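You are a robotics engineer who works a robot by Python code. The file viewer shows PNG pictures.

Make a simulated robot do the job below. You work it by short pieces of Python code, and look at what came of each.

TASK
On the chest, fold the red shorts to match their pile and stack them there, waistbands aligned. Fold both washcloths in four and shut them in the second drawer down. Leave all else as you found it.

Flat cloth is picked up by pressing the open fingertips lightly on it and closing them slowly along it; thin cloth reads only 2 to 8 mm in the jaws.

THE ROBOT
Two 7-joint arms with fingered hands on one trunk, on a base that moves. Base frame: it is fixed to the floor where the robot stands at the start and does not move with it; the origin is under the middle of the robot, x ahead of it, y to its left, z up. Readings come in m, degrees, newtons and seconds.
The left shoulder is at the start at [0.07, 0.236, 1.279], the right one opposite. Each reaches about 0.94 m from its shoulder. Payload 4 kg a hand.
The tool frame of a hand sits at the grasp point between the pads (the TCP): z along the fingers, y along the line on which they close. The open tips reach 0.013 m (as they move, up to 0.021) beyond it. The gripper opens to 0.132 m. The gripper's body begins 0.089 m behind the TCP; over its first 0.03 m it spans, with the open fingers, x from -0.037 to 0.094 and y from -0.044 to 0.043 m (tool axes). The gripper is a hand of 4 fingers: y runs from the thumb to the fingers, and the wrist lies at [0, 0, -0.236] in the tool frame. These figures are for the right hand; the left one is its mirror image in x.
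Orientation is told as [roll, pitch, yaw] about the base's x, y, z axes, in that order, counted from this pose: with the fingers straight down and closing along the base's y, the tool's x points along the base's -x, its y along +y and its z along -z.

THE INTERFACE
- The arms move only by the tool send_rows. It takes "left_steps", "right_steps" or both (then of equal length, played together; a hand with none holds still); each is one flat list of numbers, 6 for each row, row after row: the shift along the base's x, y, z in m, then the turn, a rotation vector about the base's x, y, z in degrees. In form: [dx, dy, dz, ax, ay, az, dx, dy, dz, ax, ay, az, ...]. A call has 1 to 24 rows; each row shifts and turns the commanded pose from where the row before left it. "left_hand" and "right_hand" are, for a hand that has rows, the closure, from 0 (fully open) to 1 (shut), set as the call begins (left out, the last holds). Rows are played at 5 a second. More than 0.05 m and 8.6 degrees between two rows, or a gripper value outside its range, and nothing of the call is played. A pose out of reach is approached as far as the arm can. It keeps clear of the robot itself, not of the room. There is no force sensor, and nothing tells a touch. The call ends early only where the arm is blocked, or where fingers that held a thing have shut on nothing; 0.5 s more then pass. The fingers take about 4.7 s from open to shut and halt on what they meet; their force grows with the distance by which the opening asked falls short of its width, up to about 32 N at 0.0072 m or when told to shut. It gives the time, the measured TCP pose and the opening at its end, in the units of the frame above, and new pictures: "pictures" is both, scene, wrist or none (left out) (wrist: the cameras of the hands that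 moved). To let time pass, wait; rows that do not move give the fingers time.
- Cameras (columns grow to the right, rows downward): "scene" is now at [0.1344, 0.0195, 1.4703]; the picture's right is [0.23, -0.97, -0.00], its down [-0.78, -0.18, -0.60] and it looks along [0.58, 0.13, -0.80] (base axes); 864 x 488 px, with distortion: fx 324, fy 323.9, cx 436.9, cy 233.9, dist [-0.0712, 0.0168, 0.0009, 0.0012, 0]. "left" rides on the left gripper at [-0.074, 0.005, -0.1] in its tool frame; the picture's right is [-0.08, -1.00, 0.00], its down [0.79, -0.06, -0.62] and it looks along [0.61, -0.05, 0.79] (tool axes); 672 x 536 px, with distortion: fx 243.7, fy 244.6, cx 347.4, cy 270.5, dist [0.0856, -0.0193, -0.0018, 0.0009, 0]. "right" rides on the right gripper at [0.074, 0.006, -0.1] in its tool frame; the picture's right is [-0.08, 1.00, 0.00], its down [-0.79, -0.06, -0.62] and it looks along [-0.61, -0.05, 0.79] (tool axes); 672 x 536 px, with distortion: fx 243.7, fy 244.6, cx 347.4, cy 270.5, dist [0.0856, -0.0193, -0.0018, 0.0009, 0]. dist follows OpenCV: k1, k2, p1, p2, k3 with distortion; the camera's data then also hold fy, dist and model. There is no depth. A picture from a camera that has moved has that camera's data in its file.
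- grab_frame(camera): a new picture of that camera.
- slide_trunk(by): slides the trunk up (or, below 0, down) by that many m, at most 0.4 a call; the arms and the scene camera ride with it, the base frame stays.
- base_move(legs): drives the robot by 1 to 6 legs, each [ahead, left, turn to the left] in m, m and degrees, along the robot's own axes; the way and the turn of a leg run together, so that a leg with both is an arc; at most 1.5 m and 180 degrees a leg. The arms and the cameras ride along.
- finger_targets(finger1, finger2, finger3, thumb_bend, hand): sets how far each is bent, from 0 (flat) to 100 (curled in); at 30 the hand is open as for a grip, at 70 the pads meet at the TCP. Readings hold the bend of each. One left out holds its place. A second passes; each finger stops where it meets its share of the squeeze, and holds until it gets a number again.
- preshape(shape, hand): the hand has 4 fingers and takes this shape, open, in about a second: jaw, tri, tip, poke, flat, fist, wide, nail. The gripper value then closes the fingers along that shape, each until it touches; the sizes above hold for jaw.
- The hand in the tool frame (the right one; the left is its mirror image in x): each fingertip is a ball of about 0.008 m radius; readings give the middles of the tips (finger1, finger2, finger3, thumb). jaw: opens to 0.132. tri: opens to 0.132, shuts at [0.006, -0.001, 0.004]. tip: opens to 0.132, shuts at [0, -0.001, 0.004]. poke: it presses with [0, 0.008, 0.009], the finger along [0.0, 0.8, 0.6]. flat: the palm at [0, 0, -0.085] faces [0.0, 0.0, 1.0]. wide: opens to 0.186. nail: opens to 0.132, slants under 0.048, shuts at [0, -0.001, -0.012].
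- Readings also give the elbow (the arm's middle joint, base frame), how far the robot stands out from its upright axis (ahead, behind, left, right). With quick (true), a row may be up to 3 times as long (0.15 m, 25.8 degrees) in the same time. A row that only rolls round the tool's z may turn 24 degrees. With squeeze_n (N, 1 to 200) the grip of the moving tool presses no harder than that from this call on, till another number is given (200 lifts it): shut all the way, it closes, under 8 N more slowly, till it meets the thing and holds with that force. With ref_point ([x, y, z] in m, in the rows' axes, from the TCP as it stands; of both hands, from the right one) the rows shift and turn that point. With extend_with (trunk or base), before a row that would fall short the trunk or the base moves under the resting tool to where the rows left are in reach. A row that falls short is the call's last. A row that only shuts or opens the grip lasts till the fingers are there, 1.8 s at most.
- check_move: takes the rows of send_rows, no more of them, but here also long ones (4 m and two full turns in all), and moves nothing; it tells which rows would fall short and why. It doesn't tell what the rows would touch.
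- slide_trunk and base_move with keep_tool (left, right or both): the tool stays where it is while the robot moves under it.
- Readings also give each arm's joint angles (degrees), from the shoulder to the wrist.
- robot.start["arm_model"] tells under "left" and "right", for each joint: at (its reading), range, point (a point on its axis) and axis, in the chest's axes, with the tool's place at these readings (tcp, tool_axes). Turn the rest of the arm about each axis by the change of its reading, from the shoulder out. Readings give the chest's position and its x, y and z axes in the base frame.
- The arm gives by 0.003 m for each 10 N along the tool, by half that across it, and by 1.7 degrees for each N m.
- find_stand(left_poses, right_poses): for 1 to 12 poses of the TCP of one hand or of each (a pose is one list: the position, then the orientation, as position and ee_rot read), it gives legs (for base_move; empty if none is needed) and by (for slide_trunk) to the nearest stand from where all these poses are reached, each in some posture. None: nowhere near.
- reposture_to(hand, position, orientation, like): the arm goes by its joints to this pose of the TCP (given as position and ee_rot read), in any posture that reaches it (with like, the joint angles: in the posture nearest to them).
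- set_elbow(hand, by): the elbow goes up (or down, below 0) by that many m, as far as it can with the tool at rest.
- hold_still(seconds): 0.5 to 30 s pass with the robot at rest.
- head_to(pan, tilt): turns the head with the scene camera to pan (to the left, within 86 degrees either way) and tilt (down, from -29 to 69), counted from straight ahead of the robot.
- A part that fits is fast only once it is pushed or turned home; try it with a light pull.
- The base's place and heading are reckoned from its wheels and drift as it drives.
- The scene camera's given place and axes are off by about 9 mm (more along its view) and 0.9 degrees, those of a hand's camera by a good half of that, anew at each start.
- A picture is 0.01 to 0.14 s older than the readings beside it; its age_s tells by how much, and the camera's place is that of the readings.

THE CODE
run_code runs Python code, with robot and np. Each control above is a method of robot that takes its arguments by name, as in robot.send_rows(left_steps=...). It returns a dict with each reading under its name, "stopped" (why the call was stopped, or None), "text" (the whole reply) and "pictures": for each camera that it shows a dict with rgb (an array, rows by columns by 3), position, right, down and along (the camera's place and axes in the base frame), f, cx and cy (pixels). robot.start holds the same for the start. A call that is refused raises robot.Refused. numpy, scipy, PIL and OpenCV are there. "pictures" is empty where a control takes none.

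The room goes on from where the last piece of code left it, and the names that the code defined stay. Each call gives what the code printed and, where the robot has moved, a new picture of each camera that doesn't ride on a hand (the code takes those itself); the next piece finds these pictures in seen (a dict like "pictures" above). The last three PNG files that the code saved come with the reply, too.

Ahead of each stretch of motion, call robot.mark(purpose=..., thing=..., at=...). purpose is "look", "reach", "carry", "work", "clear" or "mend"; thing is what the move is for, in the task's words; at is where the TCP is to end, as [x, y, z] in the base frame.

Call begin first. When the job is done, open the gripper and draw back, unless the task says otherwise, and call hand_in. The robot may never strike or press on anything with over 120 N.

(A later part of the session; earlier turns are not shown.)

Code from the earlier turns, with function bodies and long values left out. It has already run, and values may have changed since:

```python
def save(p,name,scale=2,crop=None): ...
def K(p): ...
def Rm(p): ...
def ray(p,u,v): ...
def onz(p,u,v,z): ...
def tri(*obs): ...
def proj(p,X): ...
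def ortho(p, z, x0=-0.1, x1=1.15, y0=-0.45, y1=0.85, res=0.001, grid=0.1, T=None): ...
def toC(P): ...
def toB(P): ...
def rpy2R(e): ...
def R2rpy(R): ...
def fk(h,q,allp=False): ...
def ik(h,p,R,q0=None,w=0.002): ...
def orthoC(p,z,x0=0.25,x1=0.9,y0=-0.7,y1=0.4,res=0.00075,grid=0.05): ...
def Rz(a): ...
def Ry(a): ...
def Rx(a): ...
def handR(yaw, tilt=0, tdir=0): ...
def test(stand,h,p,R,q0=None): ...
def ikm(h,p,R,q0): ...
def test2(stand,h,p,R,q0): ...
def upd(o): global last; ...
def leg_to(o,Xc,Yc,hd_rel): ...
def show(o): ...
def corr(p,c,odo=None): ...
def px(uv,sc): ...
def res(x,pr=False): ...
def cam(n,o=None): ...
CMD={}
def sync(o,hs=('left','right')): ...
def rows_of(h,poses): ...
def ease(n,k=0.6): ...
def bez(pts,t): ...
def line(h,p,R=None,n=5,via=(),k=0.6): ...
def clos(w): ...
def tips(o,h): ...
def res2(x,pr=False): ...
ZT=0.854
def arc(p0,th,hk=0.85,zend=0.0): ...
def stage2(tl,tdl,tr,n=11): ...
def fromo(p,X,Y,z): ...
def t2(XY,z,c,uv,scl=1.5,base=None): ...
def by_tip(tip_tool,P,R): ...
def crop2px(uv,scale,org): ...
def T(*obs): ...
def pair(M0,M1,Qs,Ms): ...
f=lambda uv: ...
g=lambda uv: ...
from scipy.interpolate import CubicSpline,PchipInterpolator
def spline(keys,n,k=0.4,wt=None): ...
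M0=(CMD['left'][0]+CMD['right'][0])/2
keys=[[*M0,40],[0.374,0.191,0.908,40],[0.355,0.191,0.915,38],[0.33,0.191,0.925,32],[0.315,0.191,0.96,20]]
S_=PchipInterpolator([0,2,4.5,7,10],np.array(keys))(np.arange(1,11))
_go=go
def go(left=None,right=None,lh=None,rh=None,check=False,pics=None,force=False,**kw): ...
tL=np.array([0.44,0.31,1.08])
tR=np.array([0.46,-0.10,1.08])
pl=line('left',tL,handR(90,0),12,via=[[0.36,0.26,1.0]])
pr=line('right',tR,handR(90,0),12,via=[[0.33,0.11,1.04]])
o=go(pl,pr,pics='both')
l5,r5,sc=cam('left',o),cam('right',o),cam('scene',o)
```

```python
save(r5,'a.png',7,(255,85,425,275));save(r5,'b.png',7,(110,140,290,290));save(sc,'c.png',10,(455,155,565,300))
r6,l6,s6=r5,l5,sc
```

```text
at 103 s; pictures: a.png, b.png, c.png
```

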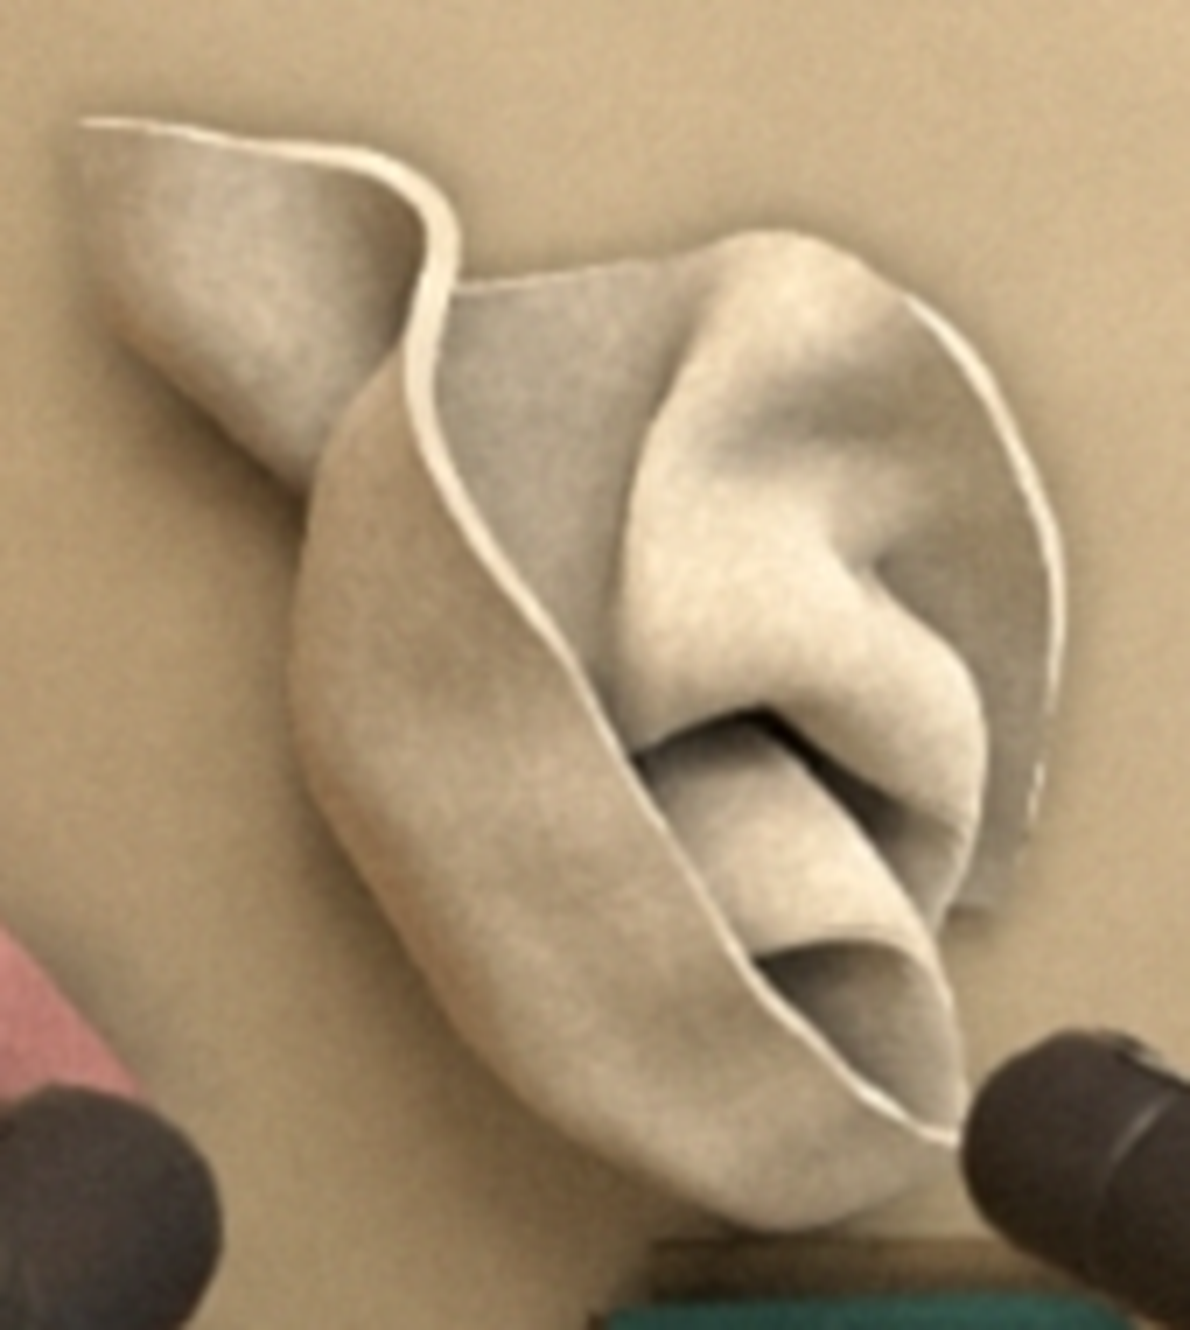

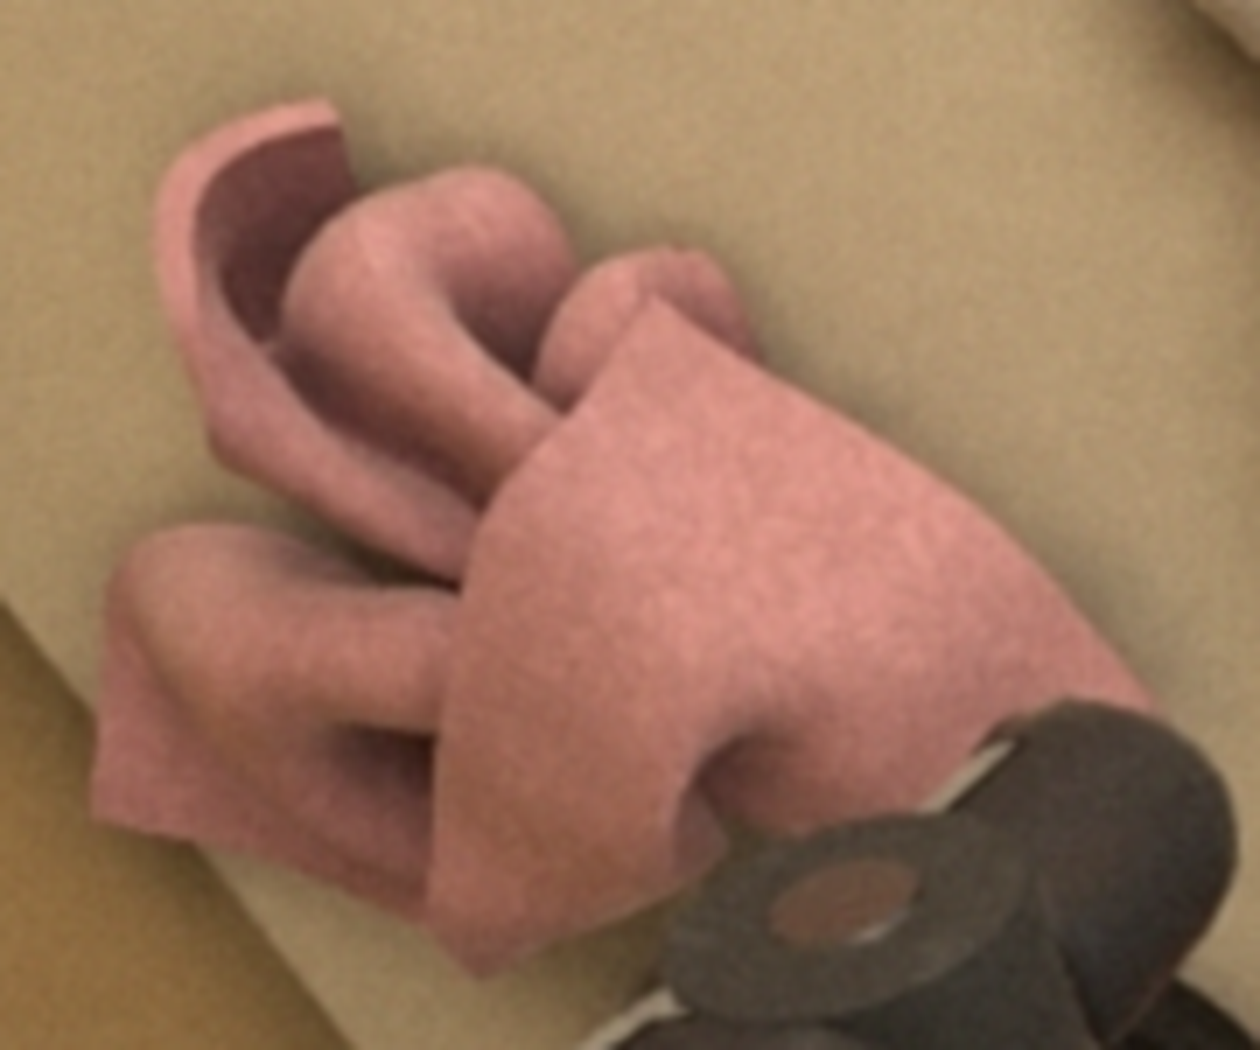

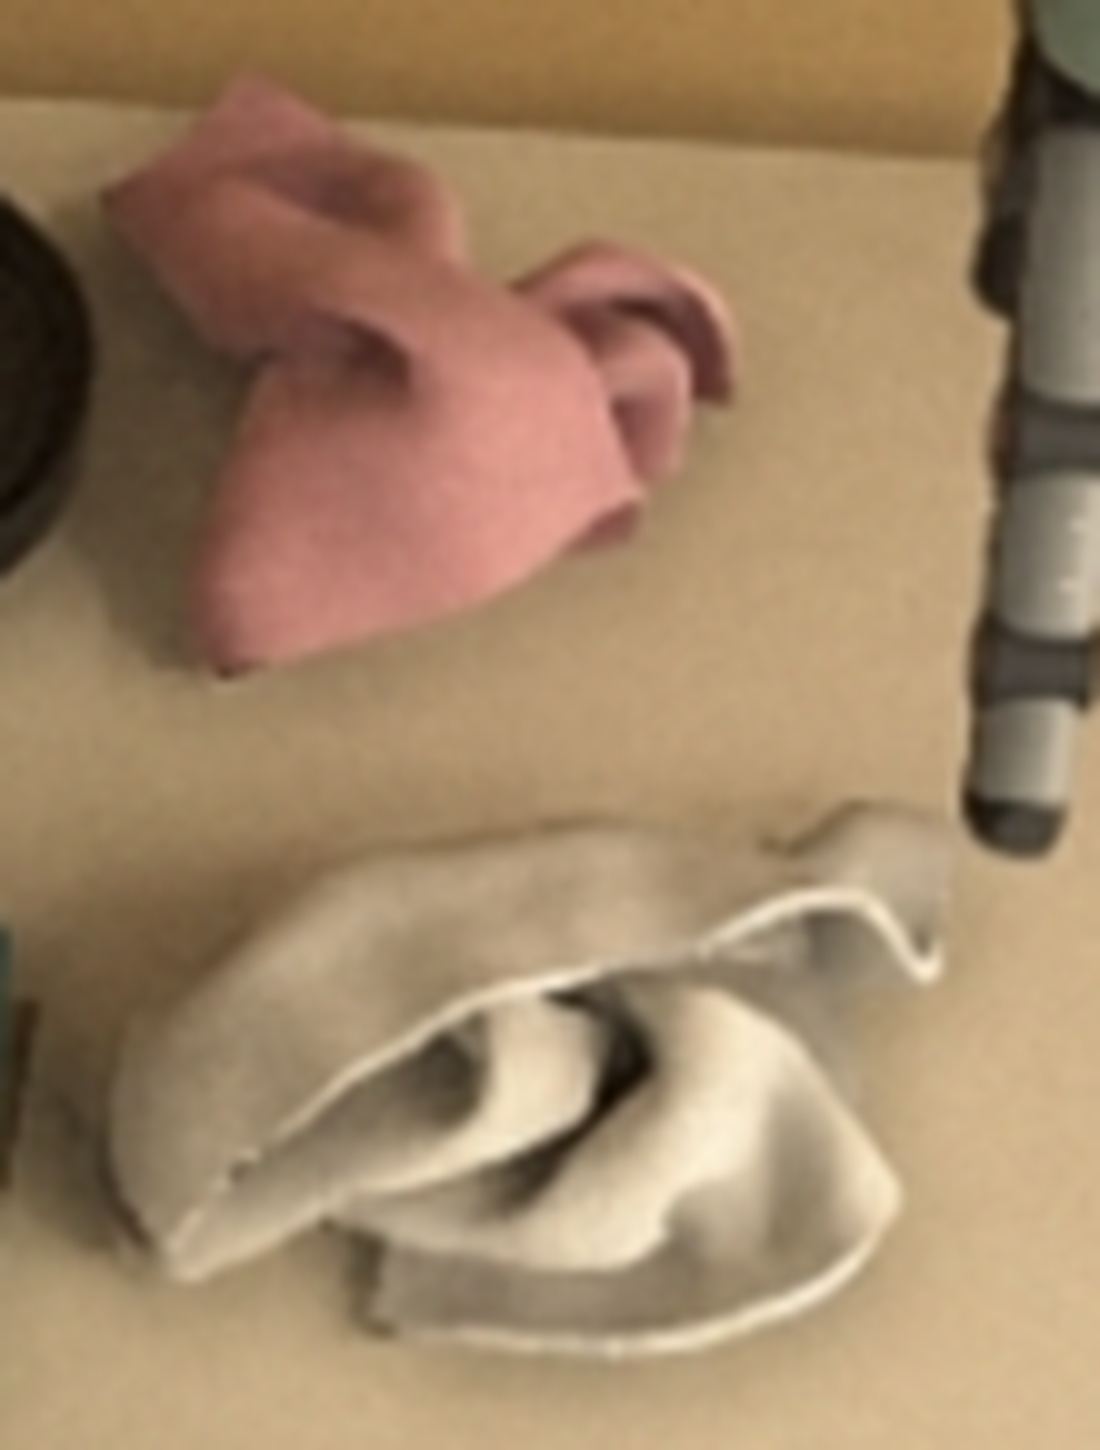

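```python
def dens(pl,n=40):
    pl=np.array(pl,float);return np.concatenate([np.linspace(a,b,n,endpoint=False) for a,b in zip(pl[:-1],pl[1:])]+[pl[-1:]])
def match(c1,uv,c2,poly):
    best=None
    o1,d1=ray(c1,*uv);errs=[]
    for q in poly:
        o2,d2=ray(c2,*q);nn=np.cross(d1,d2);errs.append(abs(nn@(o2-o1))/np.linalg.norm(nn))
    errs=np.array(errs);idx=[i for i in range(len(errs)) if errs[i]<=errs[max(0,i-1):i+2].min() and errs[i]<0.004]
    return [(T((c1,uv),(c2,poly[i]))[0].round(3).tolist()) for i in idx]
fa=lambda uv:crop2px(uv,7,(255,85));fb=lambda uv:crop2px(uv,7,(110,140));fc=lambda uv:crop2px(uv,10,(455,155))
edge_s=dens([fc(p) for p in[(948,825),(945,900),(935,975),(900,935),(865,895),(800,900),(700,950),(600,972),(470,1005),(350,1075),(240,1170),(175,1250)]],15)
for uv in[(80,122),(230,143),(370,158),(440,240),(420,400),(480,545),(570,665),(650,800),(760,980),(880,1105),(955,1140)]: print(uv,match(r6,fa(uv),s6,edge_s))
print('A',T((r6,fa((80,122))),(s6,fc((948,825)))),'D',T((r6,fa((990,912))),(s6,fc((385,1328)))))
print('B',T((r6,fa((965,1145))),(s6,fc((175,1270)))))
print('pink top',T((r6,fb((655,297))),(s6,fc((640,497)))),'right',T((r6,fb((335,105))),(s6,fc((732,400)))))
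print('pink far',T((r6,fb((92,818))),(s6,fc((250,70)))),'left',T((r6,fb((482,975))),(s6,fc((102,205)))))
```

```text
(80, 122) [[0.538, -0.151, 0.862], [0.552, -0.148, 0.809]]
(230, 143) [[0.516, -0.147, 0.866], [0.522, -0.145, 0.836]]
(370, 158) [[0.496, -0.143, 0.863], [0.497, -0.143, 0.858]]
(440, 240) [[0.484, -0.136, 0.891], [0.486, -0.134, 0.878]]
(420, 400) [[0.484, -0.125, 0.93], [0.49, -0.118, 0.894]]
(480, 545) [[0.484, -0.098, 0.892]]
(570, 665) [[0.473, -0.078, 0.89]]
(650, 800) [[0.462, -0.057, 0.896]]
(760, 980) [[0.445, -0.027, 0.904], [0.443, 0.021, 0.812]]
(880, 1105) [[0.424, -0.001, 0.905]]
(955, 1140) [[0.416, -0.012, 0.935], [0.407, 0.022, 0.884]]
A (array([ 0.5375, -0.1508,  0.8622]), [0.0004, 0.0004]) D (array([ 0.3954, -0.0135,  0.853 ]), [0.0028, 0.0028])
B (array([0.4001, 0.0336, 0.8639]), [0.0034, 0.0034])
pink top (array([ 0.6332, -0.0807,  0.8687]), [0.0012, 0.0012]) right (array([ 0.6756, -0.11  ,  0.8618]), [0.0007, 0.0007])
pink far (array([0.803 , 0.0206, 0.8594]), [0.001, 0.001]) left (array([0.7369, 0.0621, 0.8658]), [0.0038, 0.0038])
at 103 s; pictures: none, as the robot has not moved
```

```python
gA=np.array([0.523,-0.128,0.867]);RA=handR(170,0)
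pr=line('right',gA+[0,-0.005,0.055],RA,12,via=[[0.51,-0.135,1.0]],k=0.4)
robot.mark(purpose='reach',thing='the white washcloth',at=list(toB(gA)))
o=go(None,pr,rh=clos(0.024),pics='wrist');print(tips(o,'right'))
r5,sc=cam('right',o),cam('scene',o)
save(sc,'s.png',8,(455,180,605,300));save(r5,'r.png',1.5)
orthoC(r5,0.862,x0=0.42,x1=0.62,y0=-0.23,y1=-0.03,res=0.00025,grid=0.02).save('a.png')
```

```text
right at [ 0.5236 -0.1341  0.9224] err mm [ 0.6 -1.1  0.4] deg [-0.1  0.2 -0.1] w 0.0235 bend [1.0, 63.0, 7.0, 63.0] t 106.6
[[ 0.5279 -0.2393  0.9344]
 [ 0.5194 -0.1534  0.9173]
 [ 0.4848 -0.2232  0.9284]
 [ 0.5273 -0.1136  0.9189]]
at 107 s; pictures: scene, s.png, r.png, a.png
```

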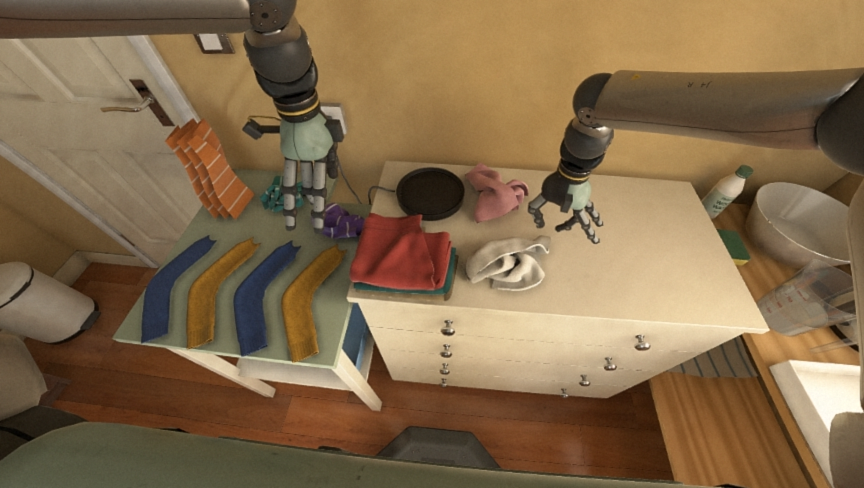

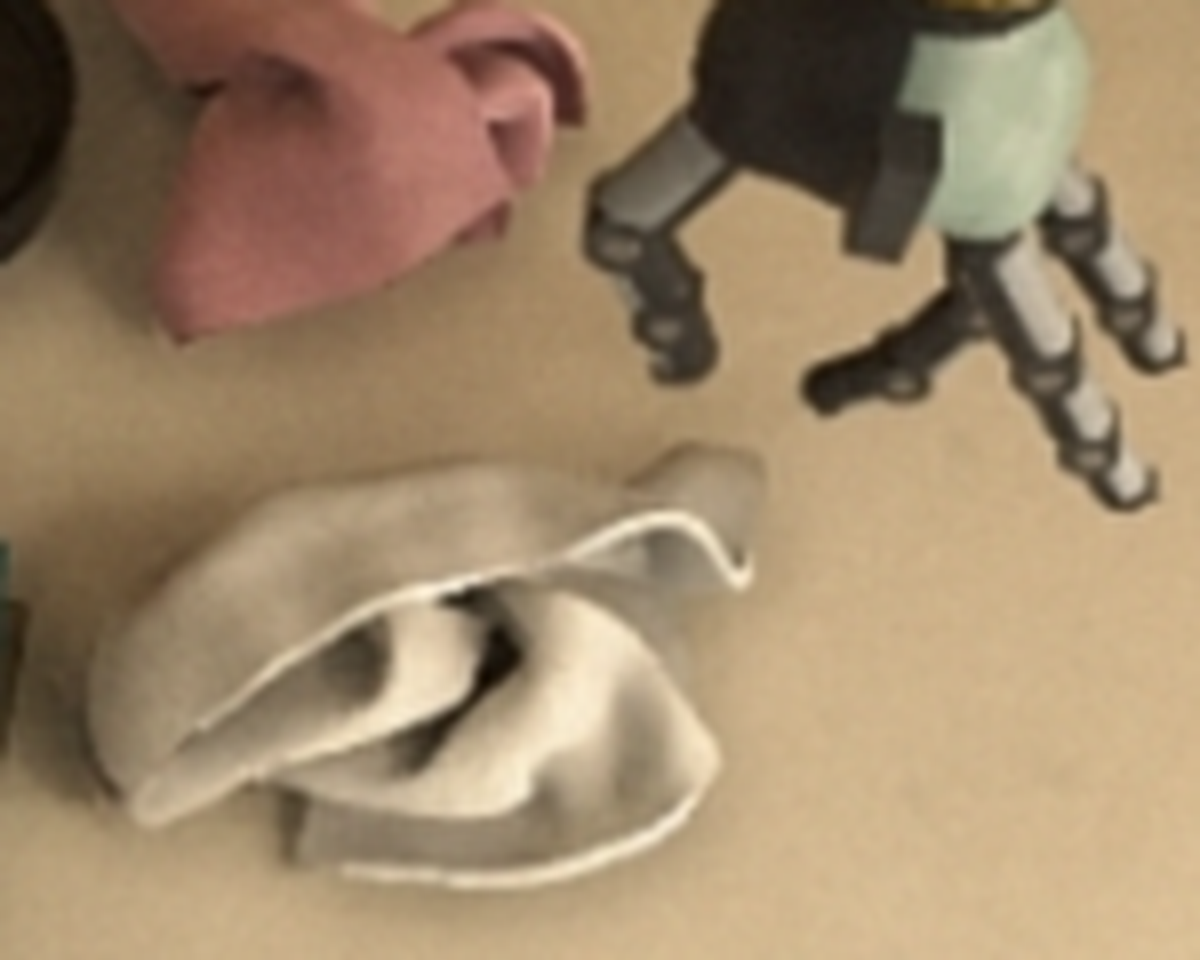

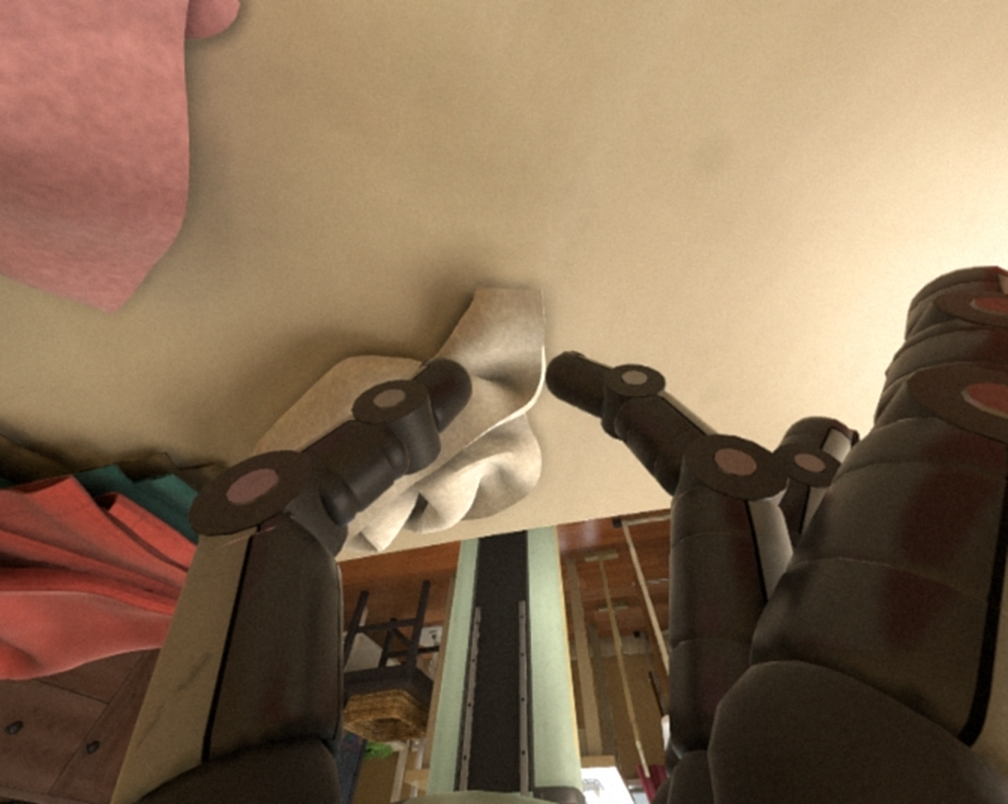

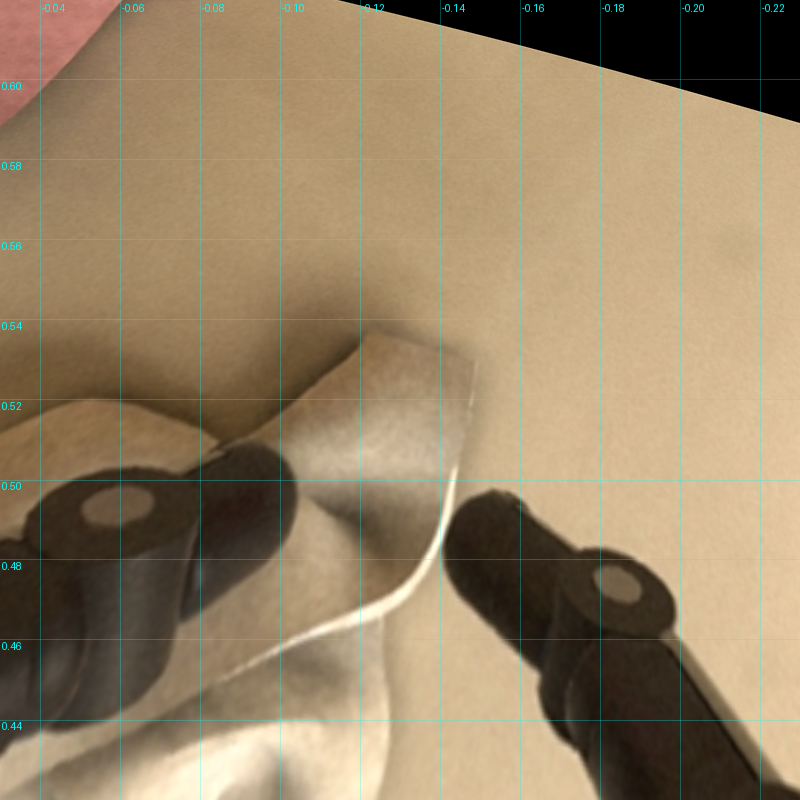

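```python
gA=np.array([0.5145,-0.1355,0.8655])
o=go(None,line('right',gA,RA,5,k=1),pics='wrist');print(tips(o,'right'))
save(cam('right',o),'a.png',3,(190,140,520,380))
u_=Rz(80)@[1,0,0]
pr=[(gA+0.011*u_*min(1,(i+1)/4)+[0,0,-0.001],RA) for i in range(7)]
o=go(None,pr,rh=1,pics='wrist');print(tips(o,'right'))
save(cam('right',o),'b.png',3,(190,140,520,380))
```

```text
right at [ 0.5154 -0.136   0.8678] err mm [ 0.9 -0.5  2.3] deg [ 0.   0.1 -0.1] w 0.0237 bend [1.0, 63.0, 7.0, 63.0] t 108.0
[[ 0.5197 -0.2411  0.8797]
 [ 0.5113 -0.1552  0.8627]
 [ 0.4766 -0.225   0.8736]
 [ 0.5192 -0.1154  0.8643]]
right at [ 0.5177 -0.1251  0.8675] err mm [ 1.3 -0.4  3. ] deg [ 0.1 -0.  -0.2] w 0.0 bend [8.0, 69.0, 11.0, 70.0] t 109.8
[[ 0.5236 -0.2236  0.8747]
 [ 0.5165 -0.1342  0.8615]
 [ 0.4787 -0.2131  0.8725]
 [ 0.5188 -0.1166  0.865 ]]
at 110 s; pictures: scene, a.png, b.png
```

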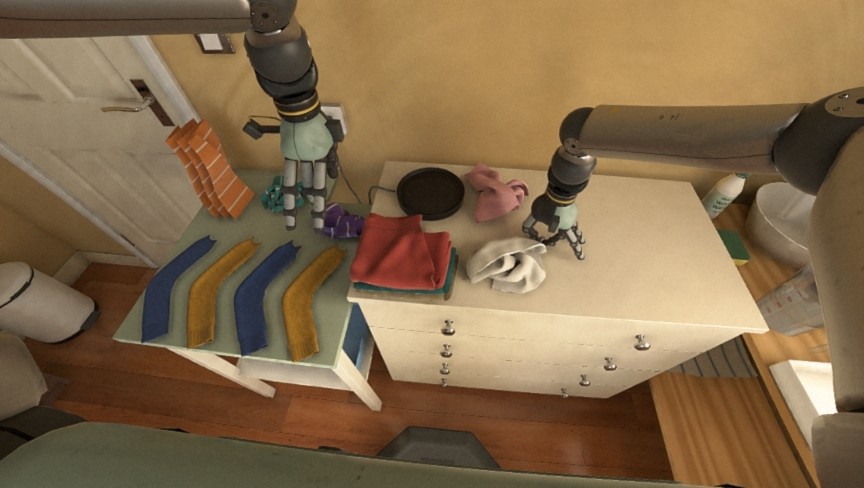

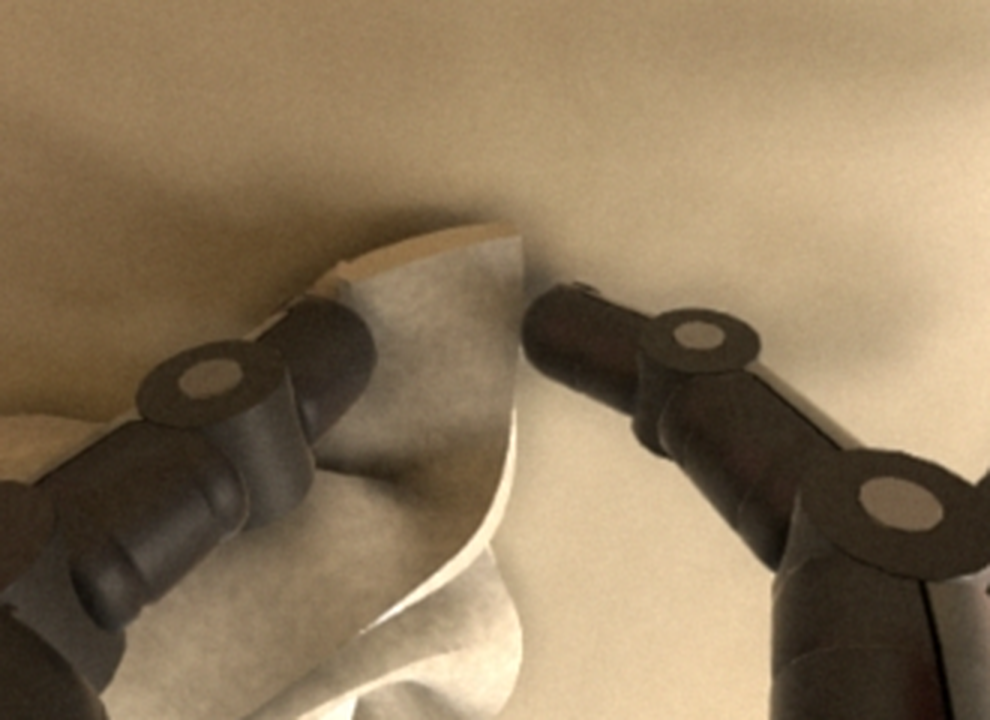

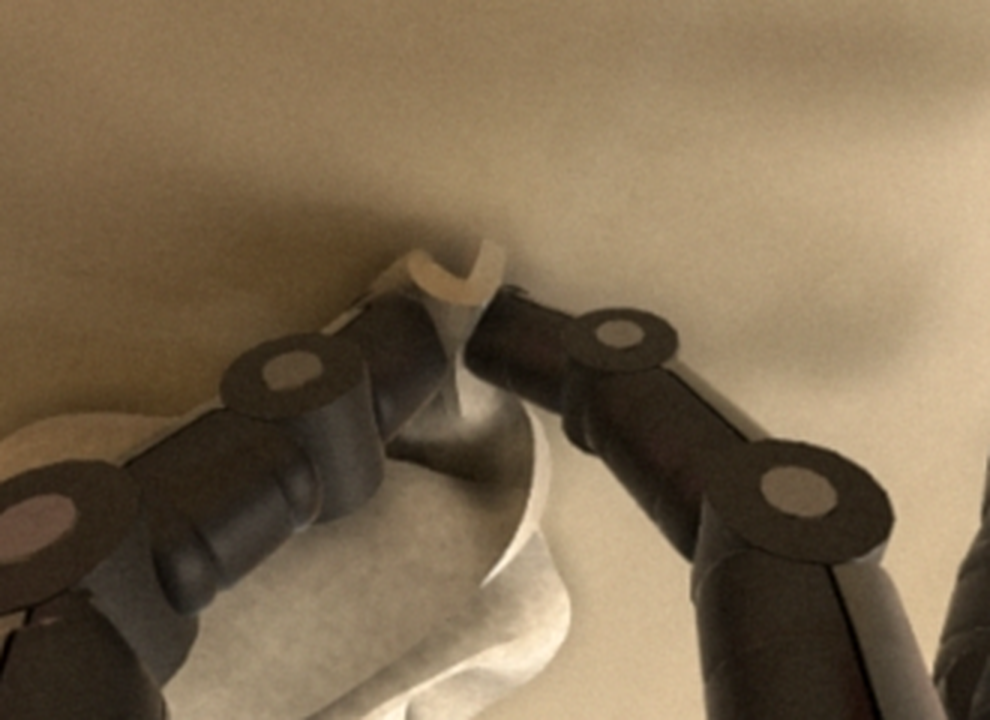

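```python
p0=CMD['right'][0];tR=np.array([0.49,-0.25,1.265]);n=20
pr=[(bez([p0,p0+[0,0,0.12],[0.49,-0.2,1.15],tR],t),handR(170-80*t,0)) for t in ease(n,0.9)]
robot.mark(purpose='work',thing='the white washcloth',at=list(toB(tR)))
o=go(None,pr,pics='wrist');show(o)
l5,r5,sc=cam('left'),cam('right',o),cam('scene',o)
save(sc,'s.png',4,(450,20,750,340));save(l5,'l.png',1.5); save(r5,'r.png',1.5)
```

```text
Traceback (most recent call last):
  File "code58", line 5, in <module>
    o=go(None,pr,pics='wrist');show(o)
  File "code53", line 10, in go
    if not t.startswith('every') and not force: raise Exception(t)
                                                ^^^^^^^^^^^^^^^^^^
Exception: right hand would fall short: row 20 (row 20: joint 3, 5 at its end (1 is at the shoulder); short by 0.006 m and 1.0 degrees; another posture of the arm reaches the last pose; with extend_with the robot looks for a place from which the rows are in reach)
right fingertips at the last pose, as now bent (base frame): [[0.477, 0.071, 1.269], [0.524, 0.146, 1.259], [0.448, 0.106, 1.268], [0.537, 0.157, 1.262]]
at 110 s; pictures: scene
```

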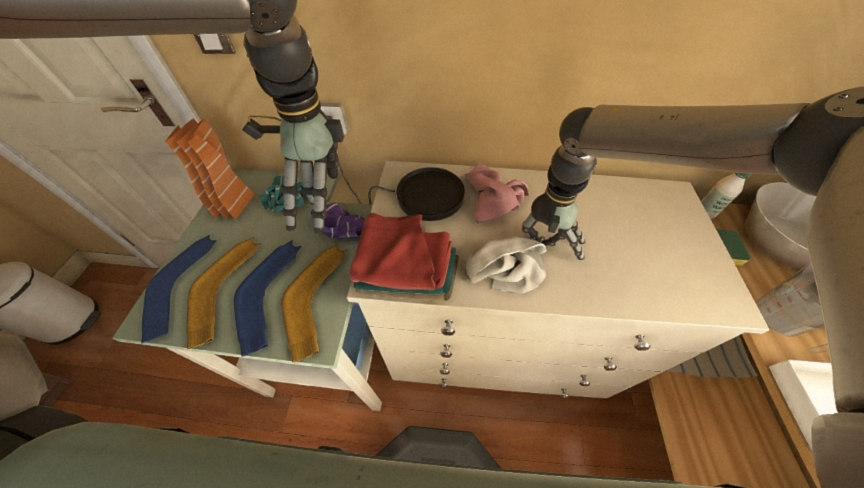

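```python
tR=np.array([0.49,-0.24,1.265])
pr=[(bez([p0,p0+[0,0,0.12],[0.49,-0.2,1.15],tR],t),handR(170-80*t,25*t**2,0)) for t in ease(n,0.9)]
o=go(None,pr,pics='wrist');show(o)
l5,r5,sc=cam('left'),cam('right',o),cam('scene',o)
save(sc,'s.png',4,(480,10,780,330));save(l5,'l.png',1.5); save(r5,'r.png',1.5)
```

```text
right at [ 0.4913 -0.2412  1.2644] err mm [ 1.3 -1.2 -0.6] deg [ 0.1  0.1 -0.2] w 0.0 bend [26.0, 70.0, 25.0, 70.0] t 115.1
left C [0.4413 0.3088 1.0801] rpyC [-0.4 -0.4 89.8] w 0.0506 bend [1.0, 55.0, 1.0, 55.0] q [127.2, 37.6, -122.6, 104.5, -75.0, 25.1, -28.7]
right C [ 0.4913 -0.2412  1.2644] rpyC [-24.9  -0.1  89.8] w 0.0 bend [26.0, 70.0, 25.0, 70.0] q [148.8, 49.0, -122.1, 103.2, -79.8, 19.4, -39.6]
t 115.1 base C [-0.0875  0.0713] 0.4 chest z 1.278
at 116 s; pictures: scene, s.png, l.png, r.png
```

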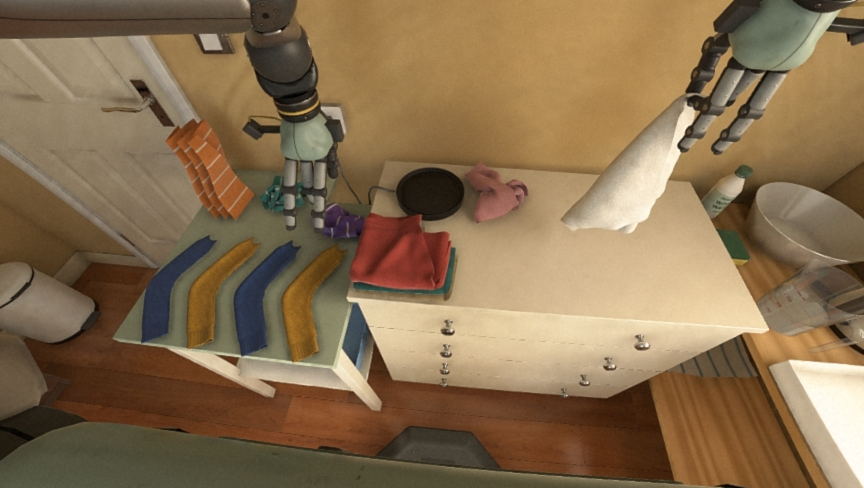

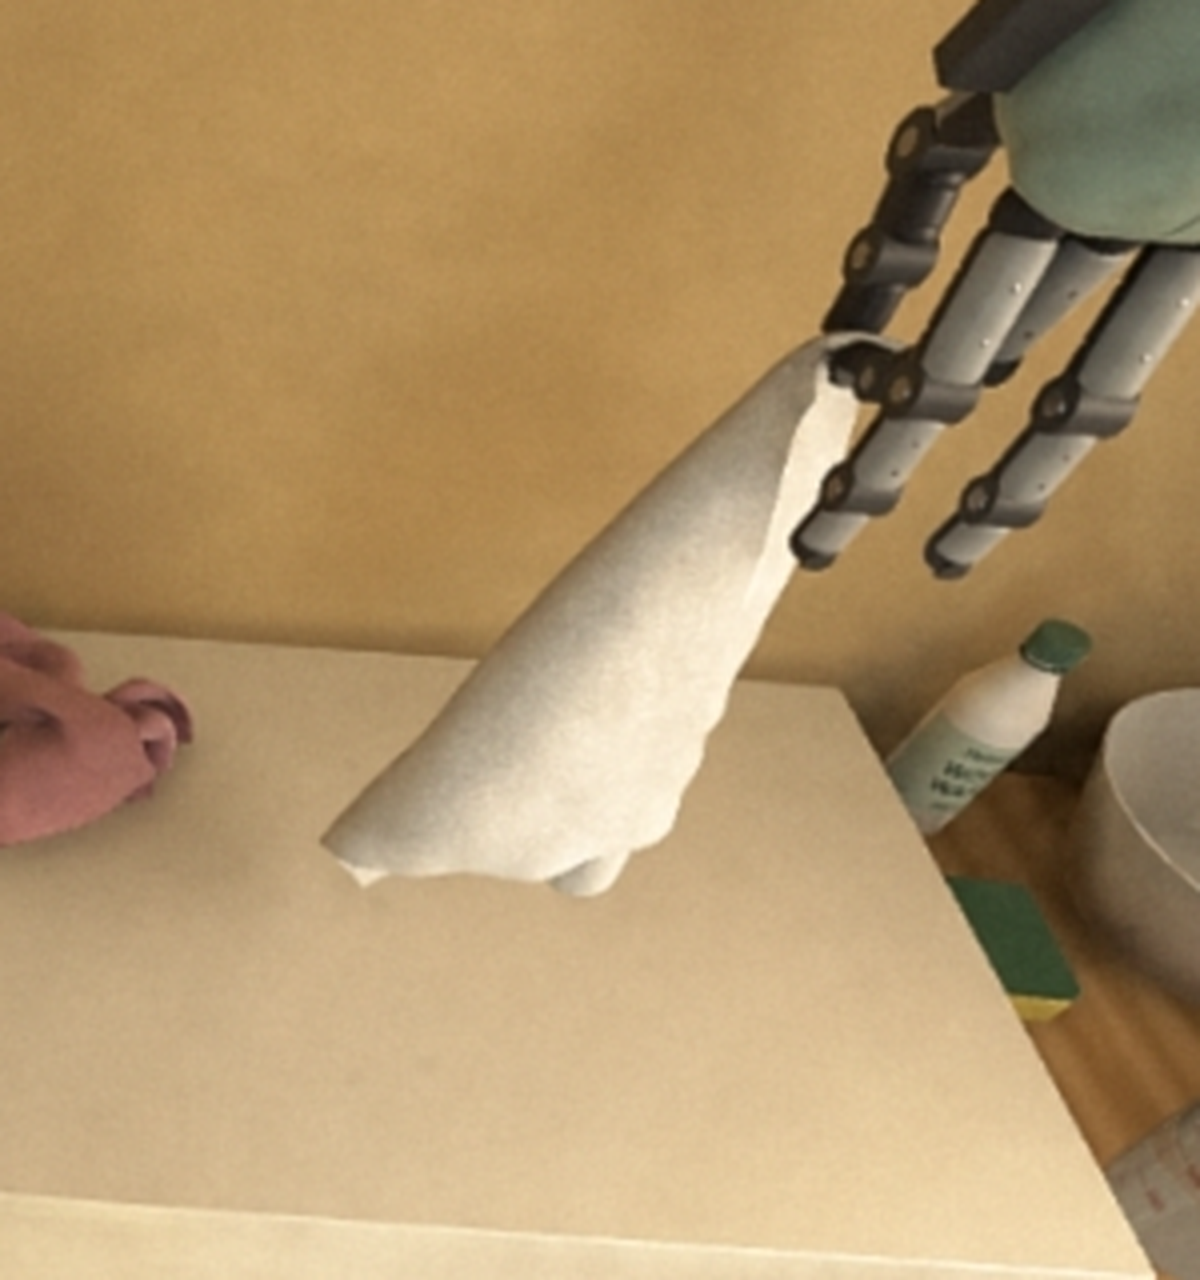

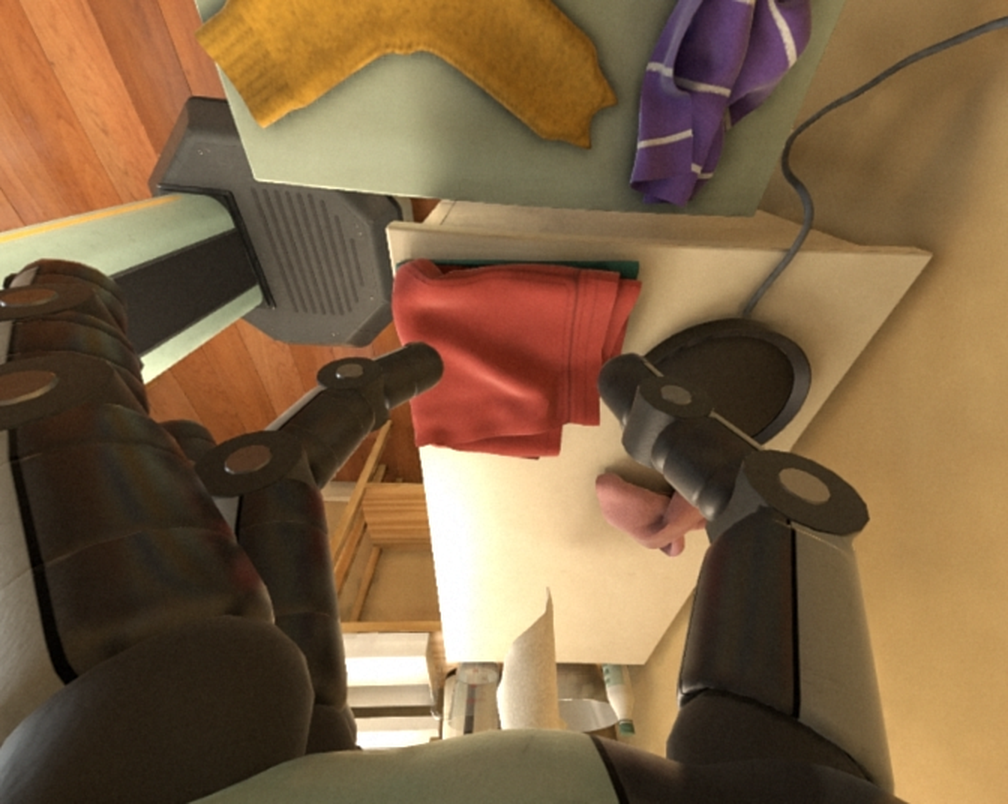

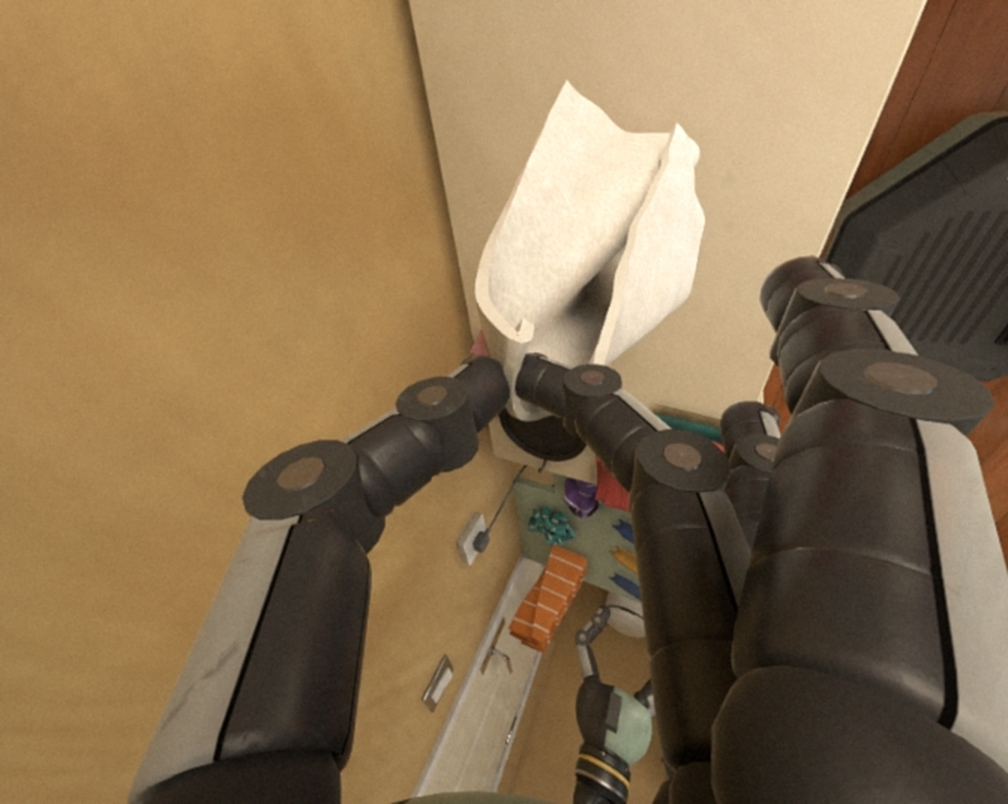

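```python
f=lambda uv:crop2px(uv,4,(480,10))
for n_,uv in dict(a=(672,825),b=(600,893),c=(368,886),d=(322,843),e=(715,735)).items():
    print(n_,'withB',T((sc,f(uv)),(r5,g((678,123)))),'withD',T((sc,f(uv)),(r5,g((567,80)))),'withC',T((sc,f(uv)),(l5,g((549,588)))))
save(r5,'a.png',5,(290,30,490,290));save(sc,'b.png',8,(550,140,690,245))
```

```text
a withB (array([ 0.4821, -0.2911,  1.0225]), [0.001, 0.001]) withD (array([ 0.5626, -0.3335,  0.9595]), [0.0216, 0.0216]) withC (array([ 0.5791, -0.3831,  0.8473]), [0.0527, 0.0527])
b withB (array([ 0.4898, -0.2878,  0.9587]), [0.0011, 0.0011]) withD (array([ 0.5897, -0.339 ,  0.8706]), [0.0265, 0.0265]) withC (array([ 0.5628, -0.3556,  0.8341]), [0.0252, 0.0252])
c withB (array([ 0.5298, -0.2443,  0.8627]), [0.0464, 0.0464]) withD (array([ 0.7019, -0.3133,  0.6693]), [0.0243, 0.0243]) withC (array([ 0.525 , -0.19  ,  0.8997]), [0.0043, 0.0043])
d withB (array([ 0.5344, -0.2281,  0.8841]), [0.0647, 0.0647]) withD (array([ 0.7072, -0.2918,  0.6929]), [0.0488, 0.0488]) withC (array([ 0.5239, -0.1531,  0.9243]), [0.0116, 0.0116])
e withB (array([ 0.4807, -0.2886,  1.0782]), [0.0066, 0.0066]) withD (array([ 0.5486, -0.3242,  1.0293]), [0.0093, 0.0093]) withC (array([ 0.5839, -0.3684,  0.8865]), [0.0816, 0.0816])
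at 116 s; pictures: a.png, b.png
```

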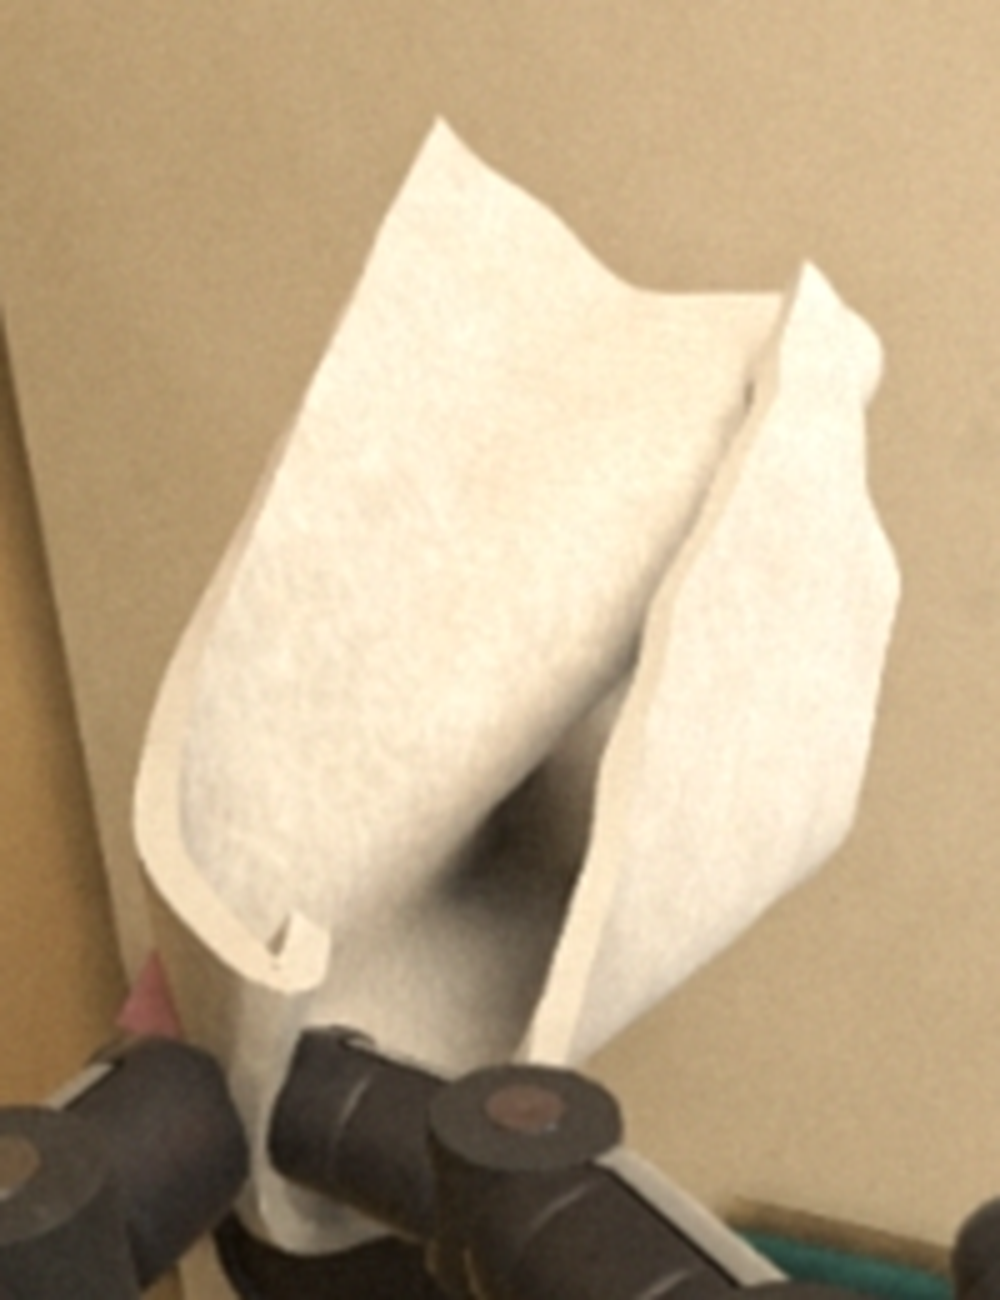

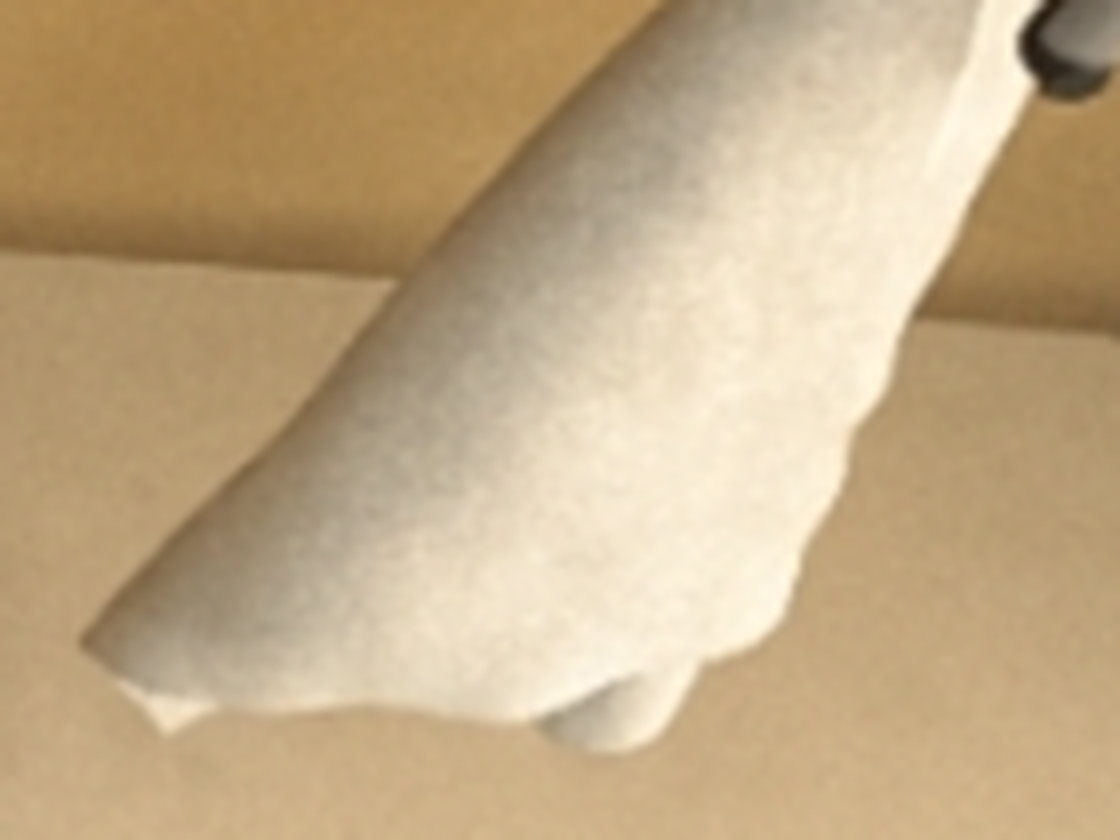

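```python
robot.mark(purpose='carry',thing='the white washcloth',at=list(toB([0.49,-0.24,1.265])))
o=upd(robot.base_move(legs=[leg_to(last,-0.008,-0.10,-18)],keep_tool='right'));show(o);sync(o)
sc=cam('scene',o)
orthoC(sc,ZT).save('a.png')
def handD(az,pitch,roll=0):
    # fingers point to azimuth az, 'pitch' below the horizontal; closing line level, thumb on the pointing direction's left
    return Rz(az+90)@Rx(-(90-pitch))@handR(90,0)@Rz(roll)
R_=handD(-45,0);print(R_.round(2))
```

```text
left C [ 0.5701 -0.0399  1.0794] rpyC [-0.4 -0.4 71.3] w 0.0506 bend [1.0, 55.0, 1.0, 55.0] q [127.3, 37.5, -122.6, 104.5, -75.1, 25.1, -28.7]
right C [ 0.4923 -0.2404  1.2646] rpyC [-24.5  -0.2  89.4] w 0.0 bend [26.0, 70.0, 25.0, 70.0] q [142.0, 14.7, -103.2, 103.4, -69.8, 25.2, -14.2]
t 120.0 base C [-0.0094 -0.0966] -18.5 chest z 1.2772
[[ 0.   -0.71  0.71]
 [-0.   -0.71 -0.71]
 [ 1.   -0.   -0.  ]]
at 120 s; pictures: scene, a.png
```

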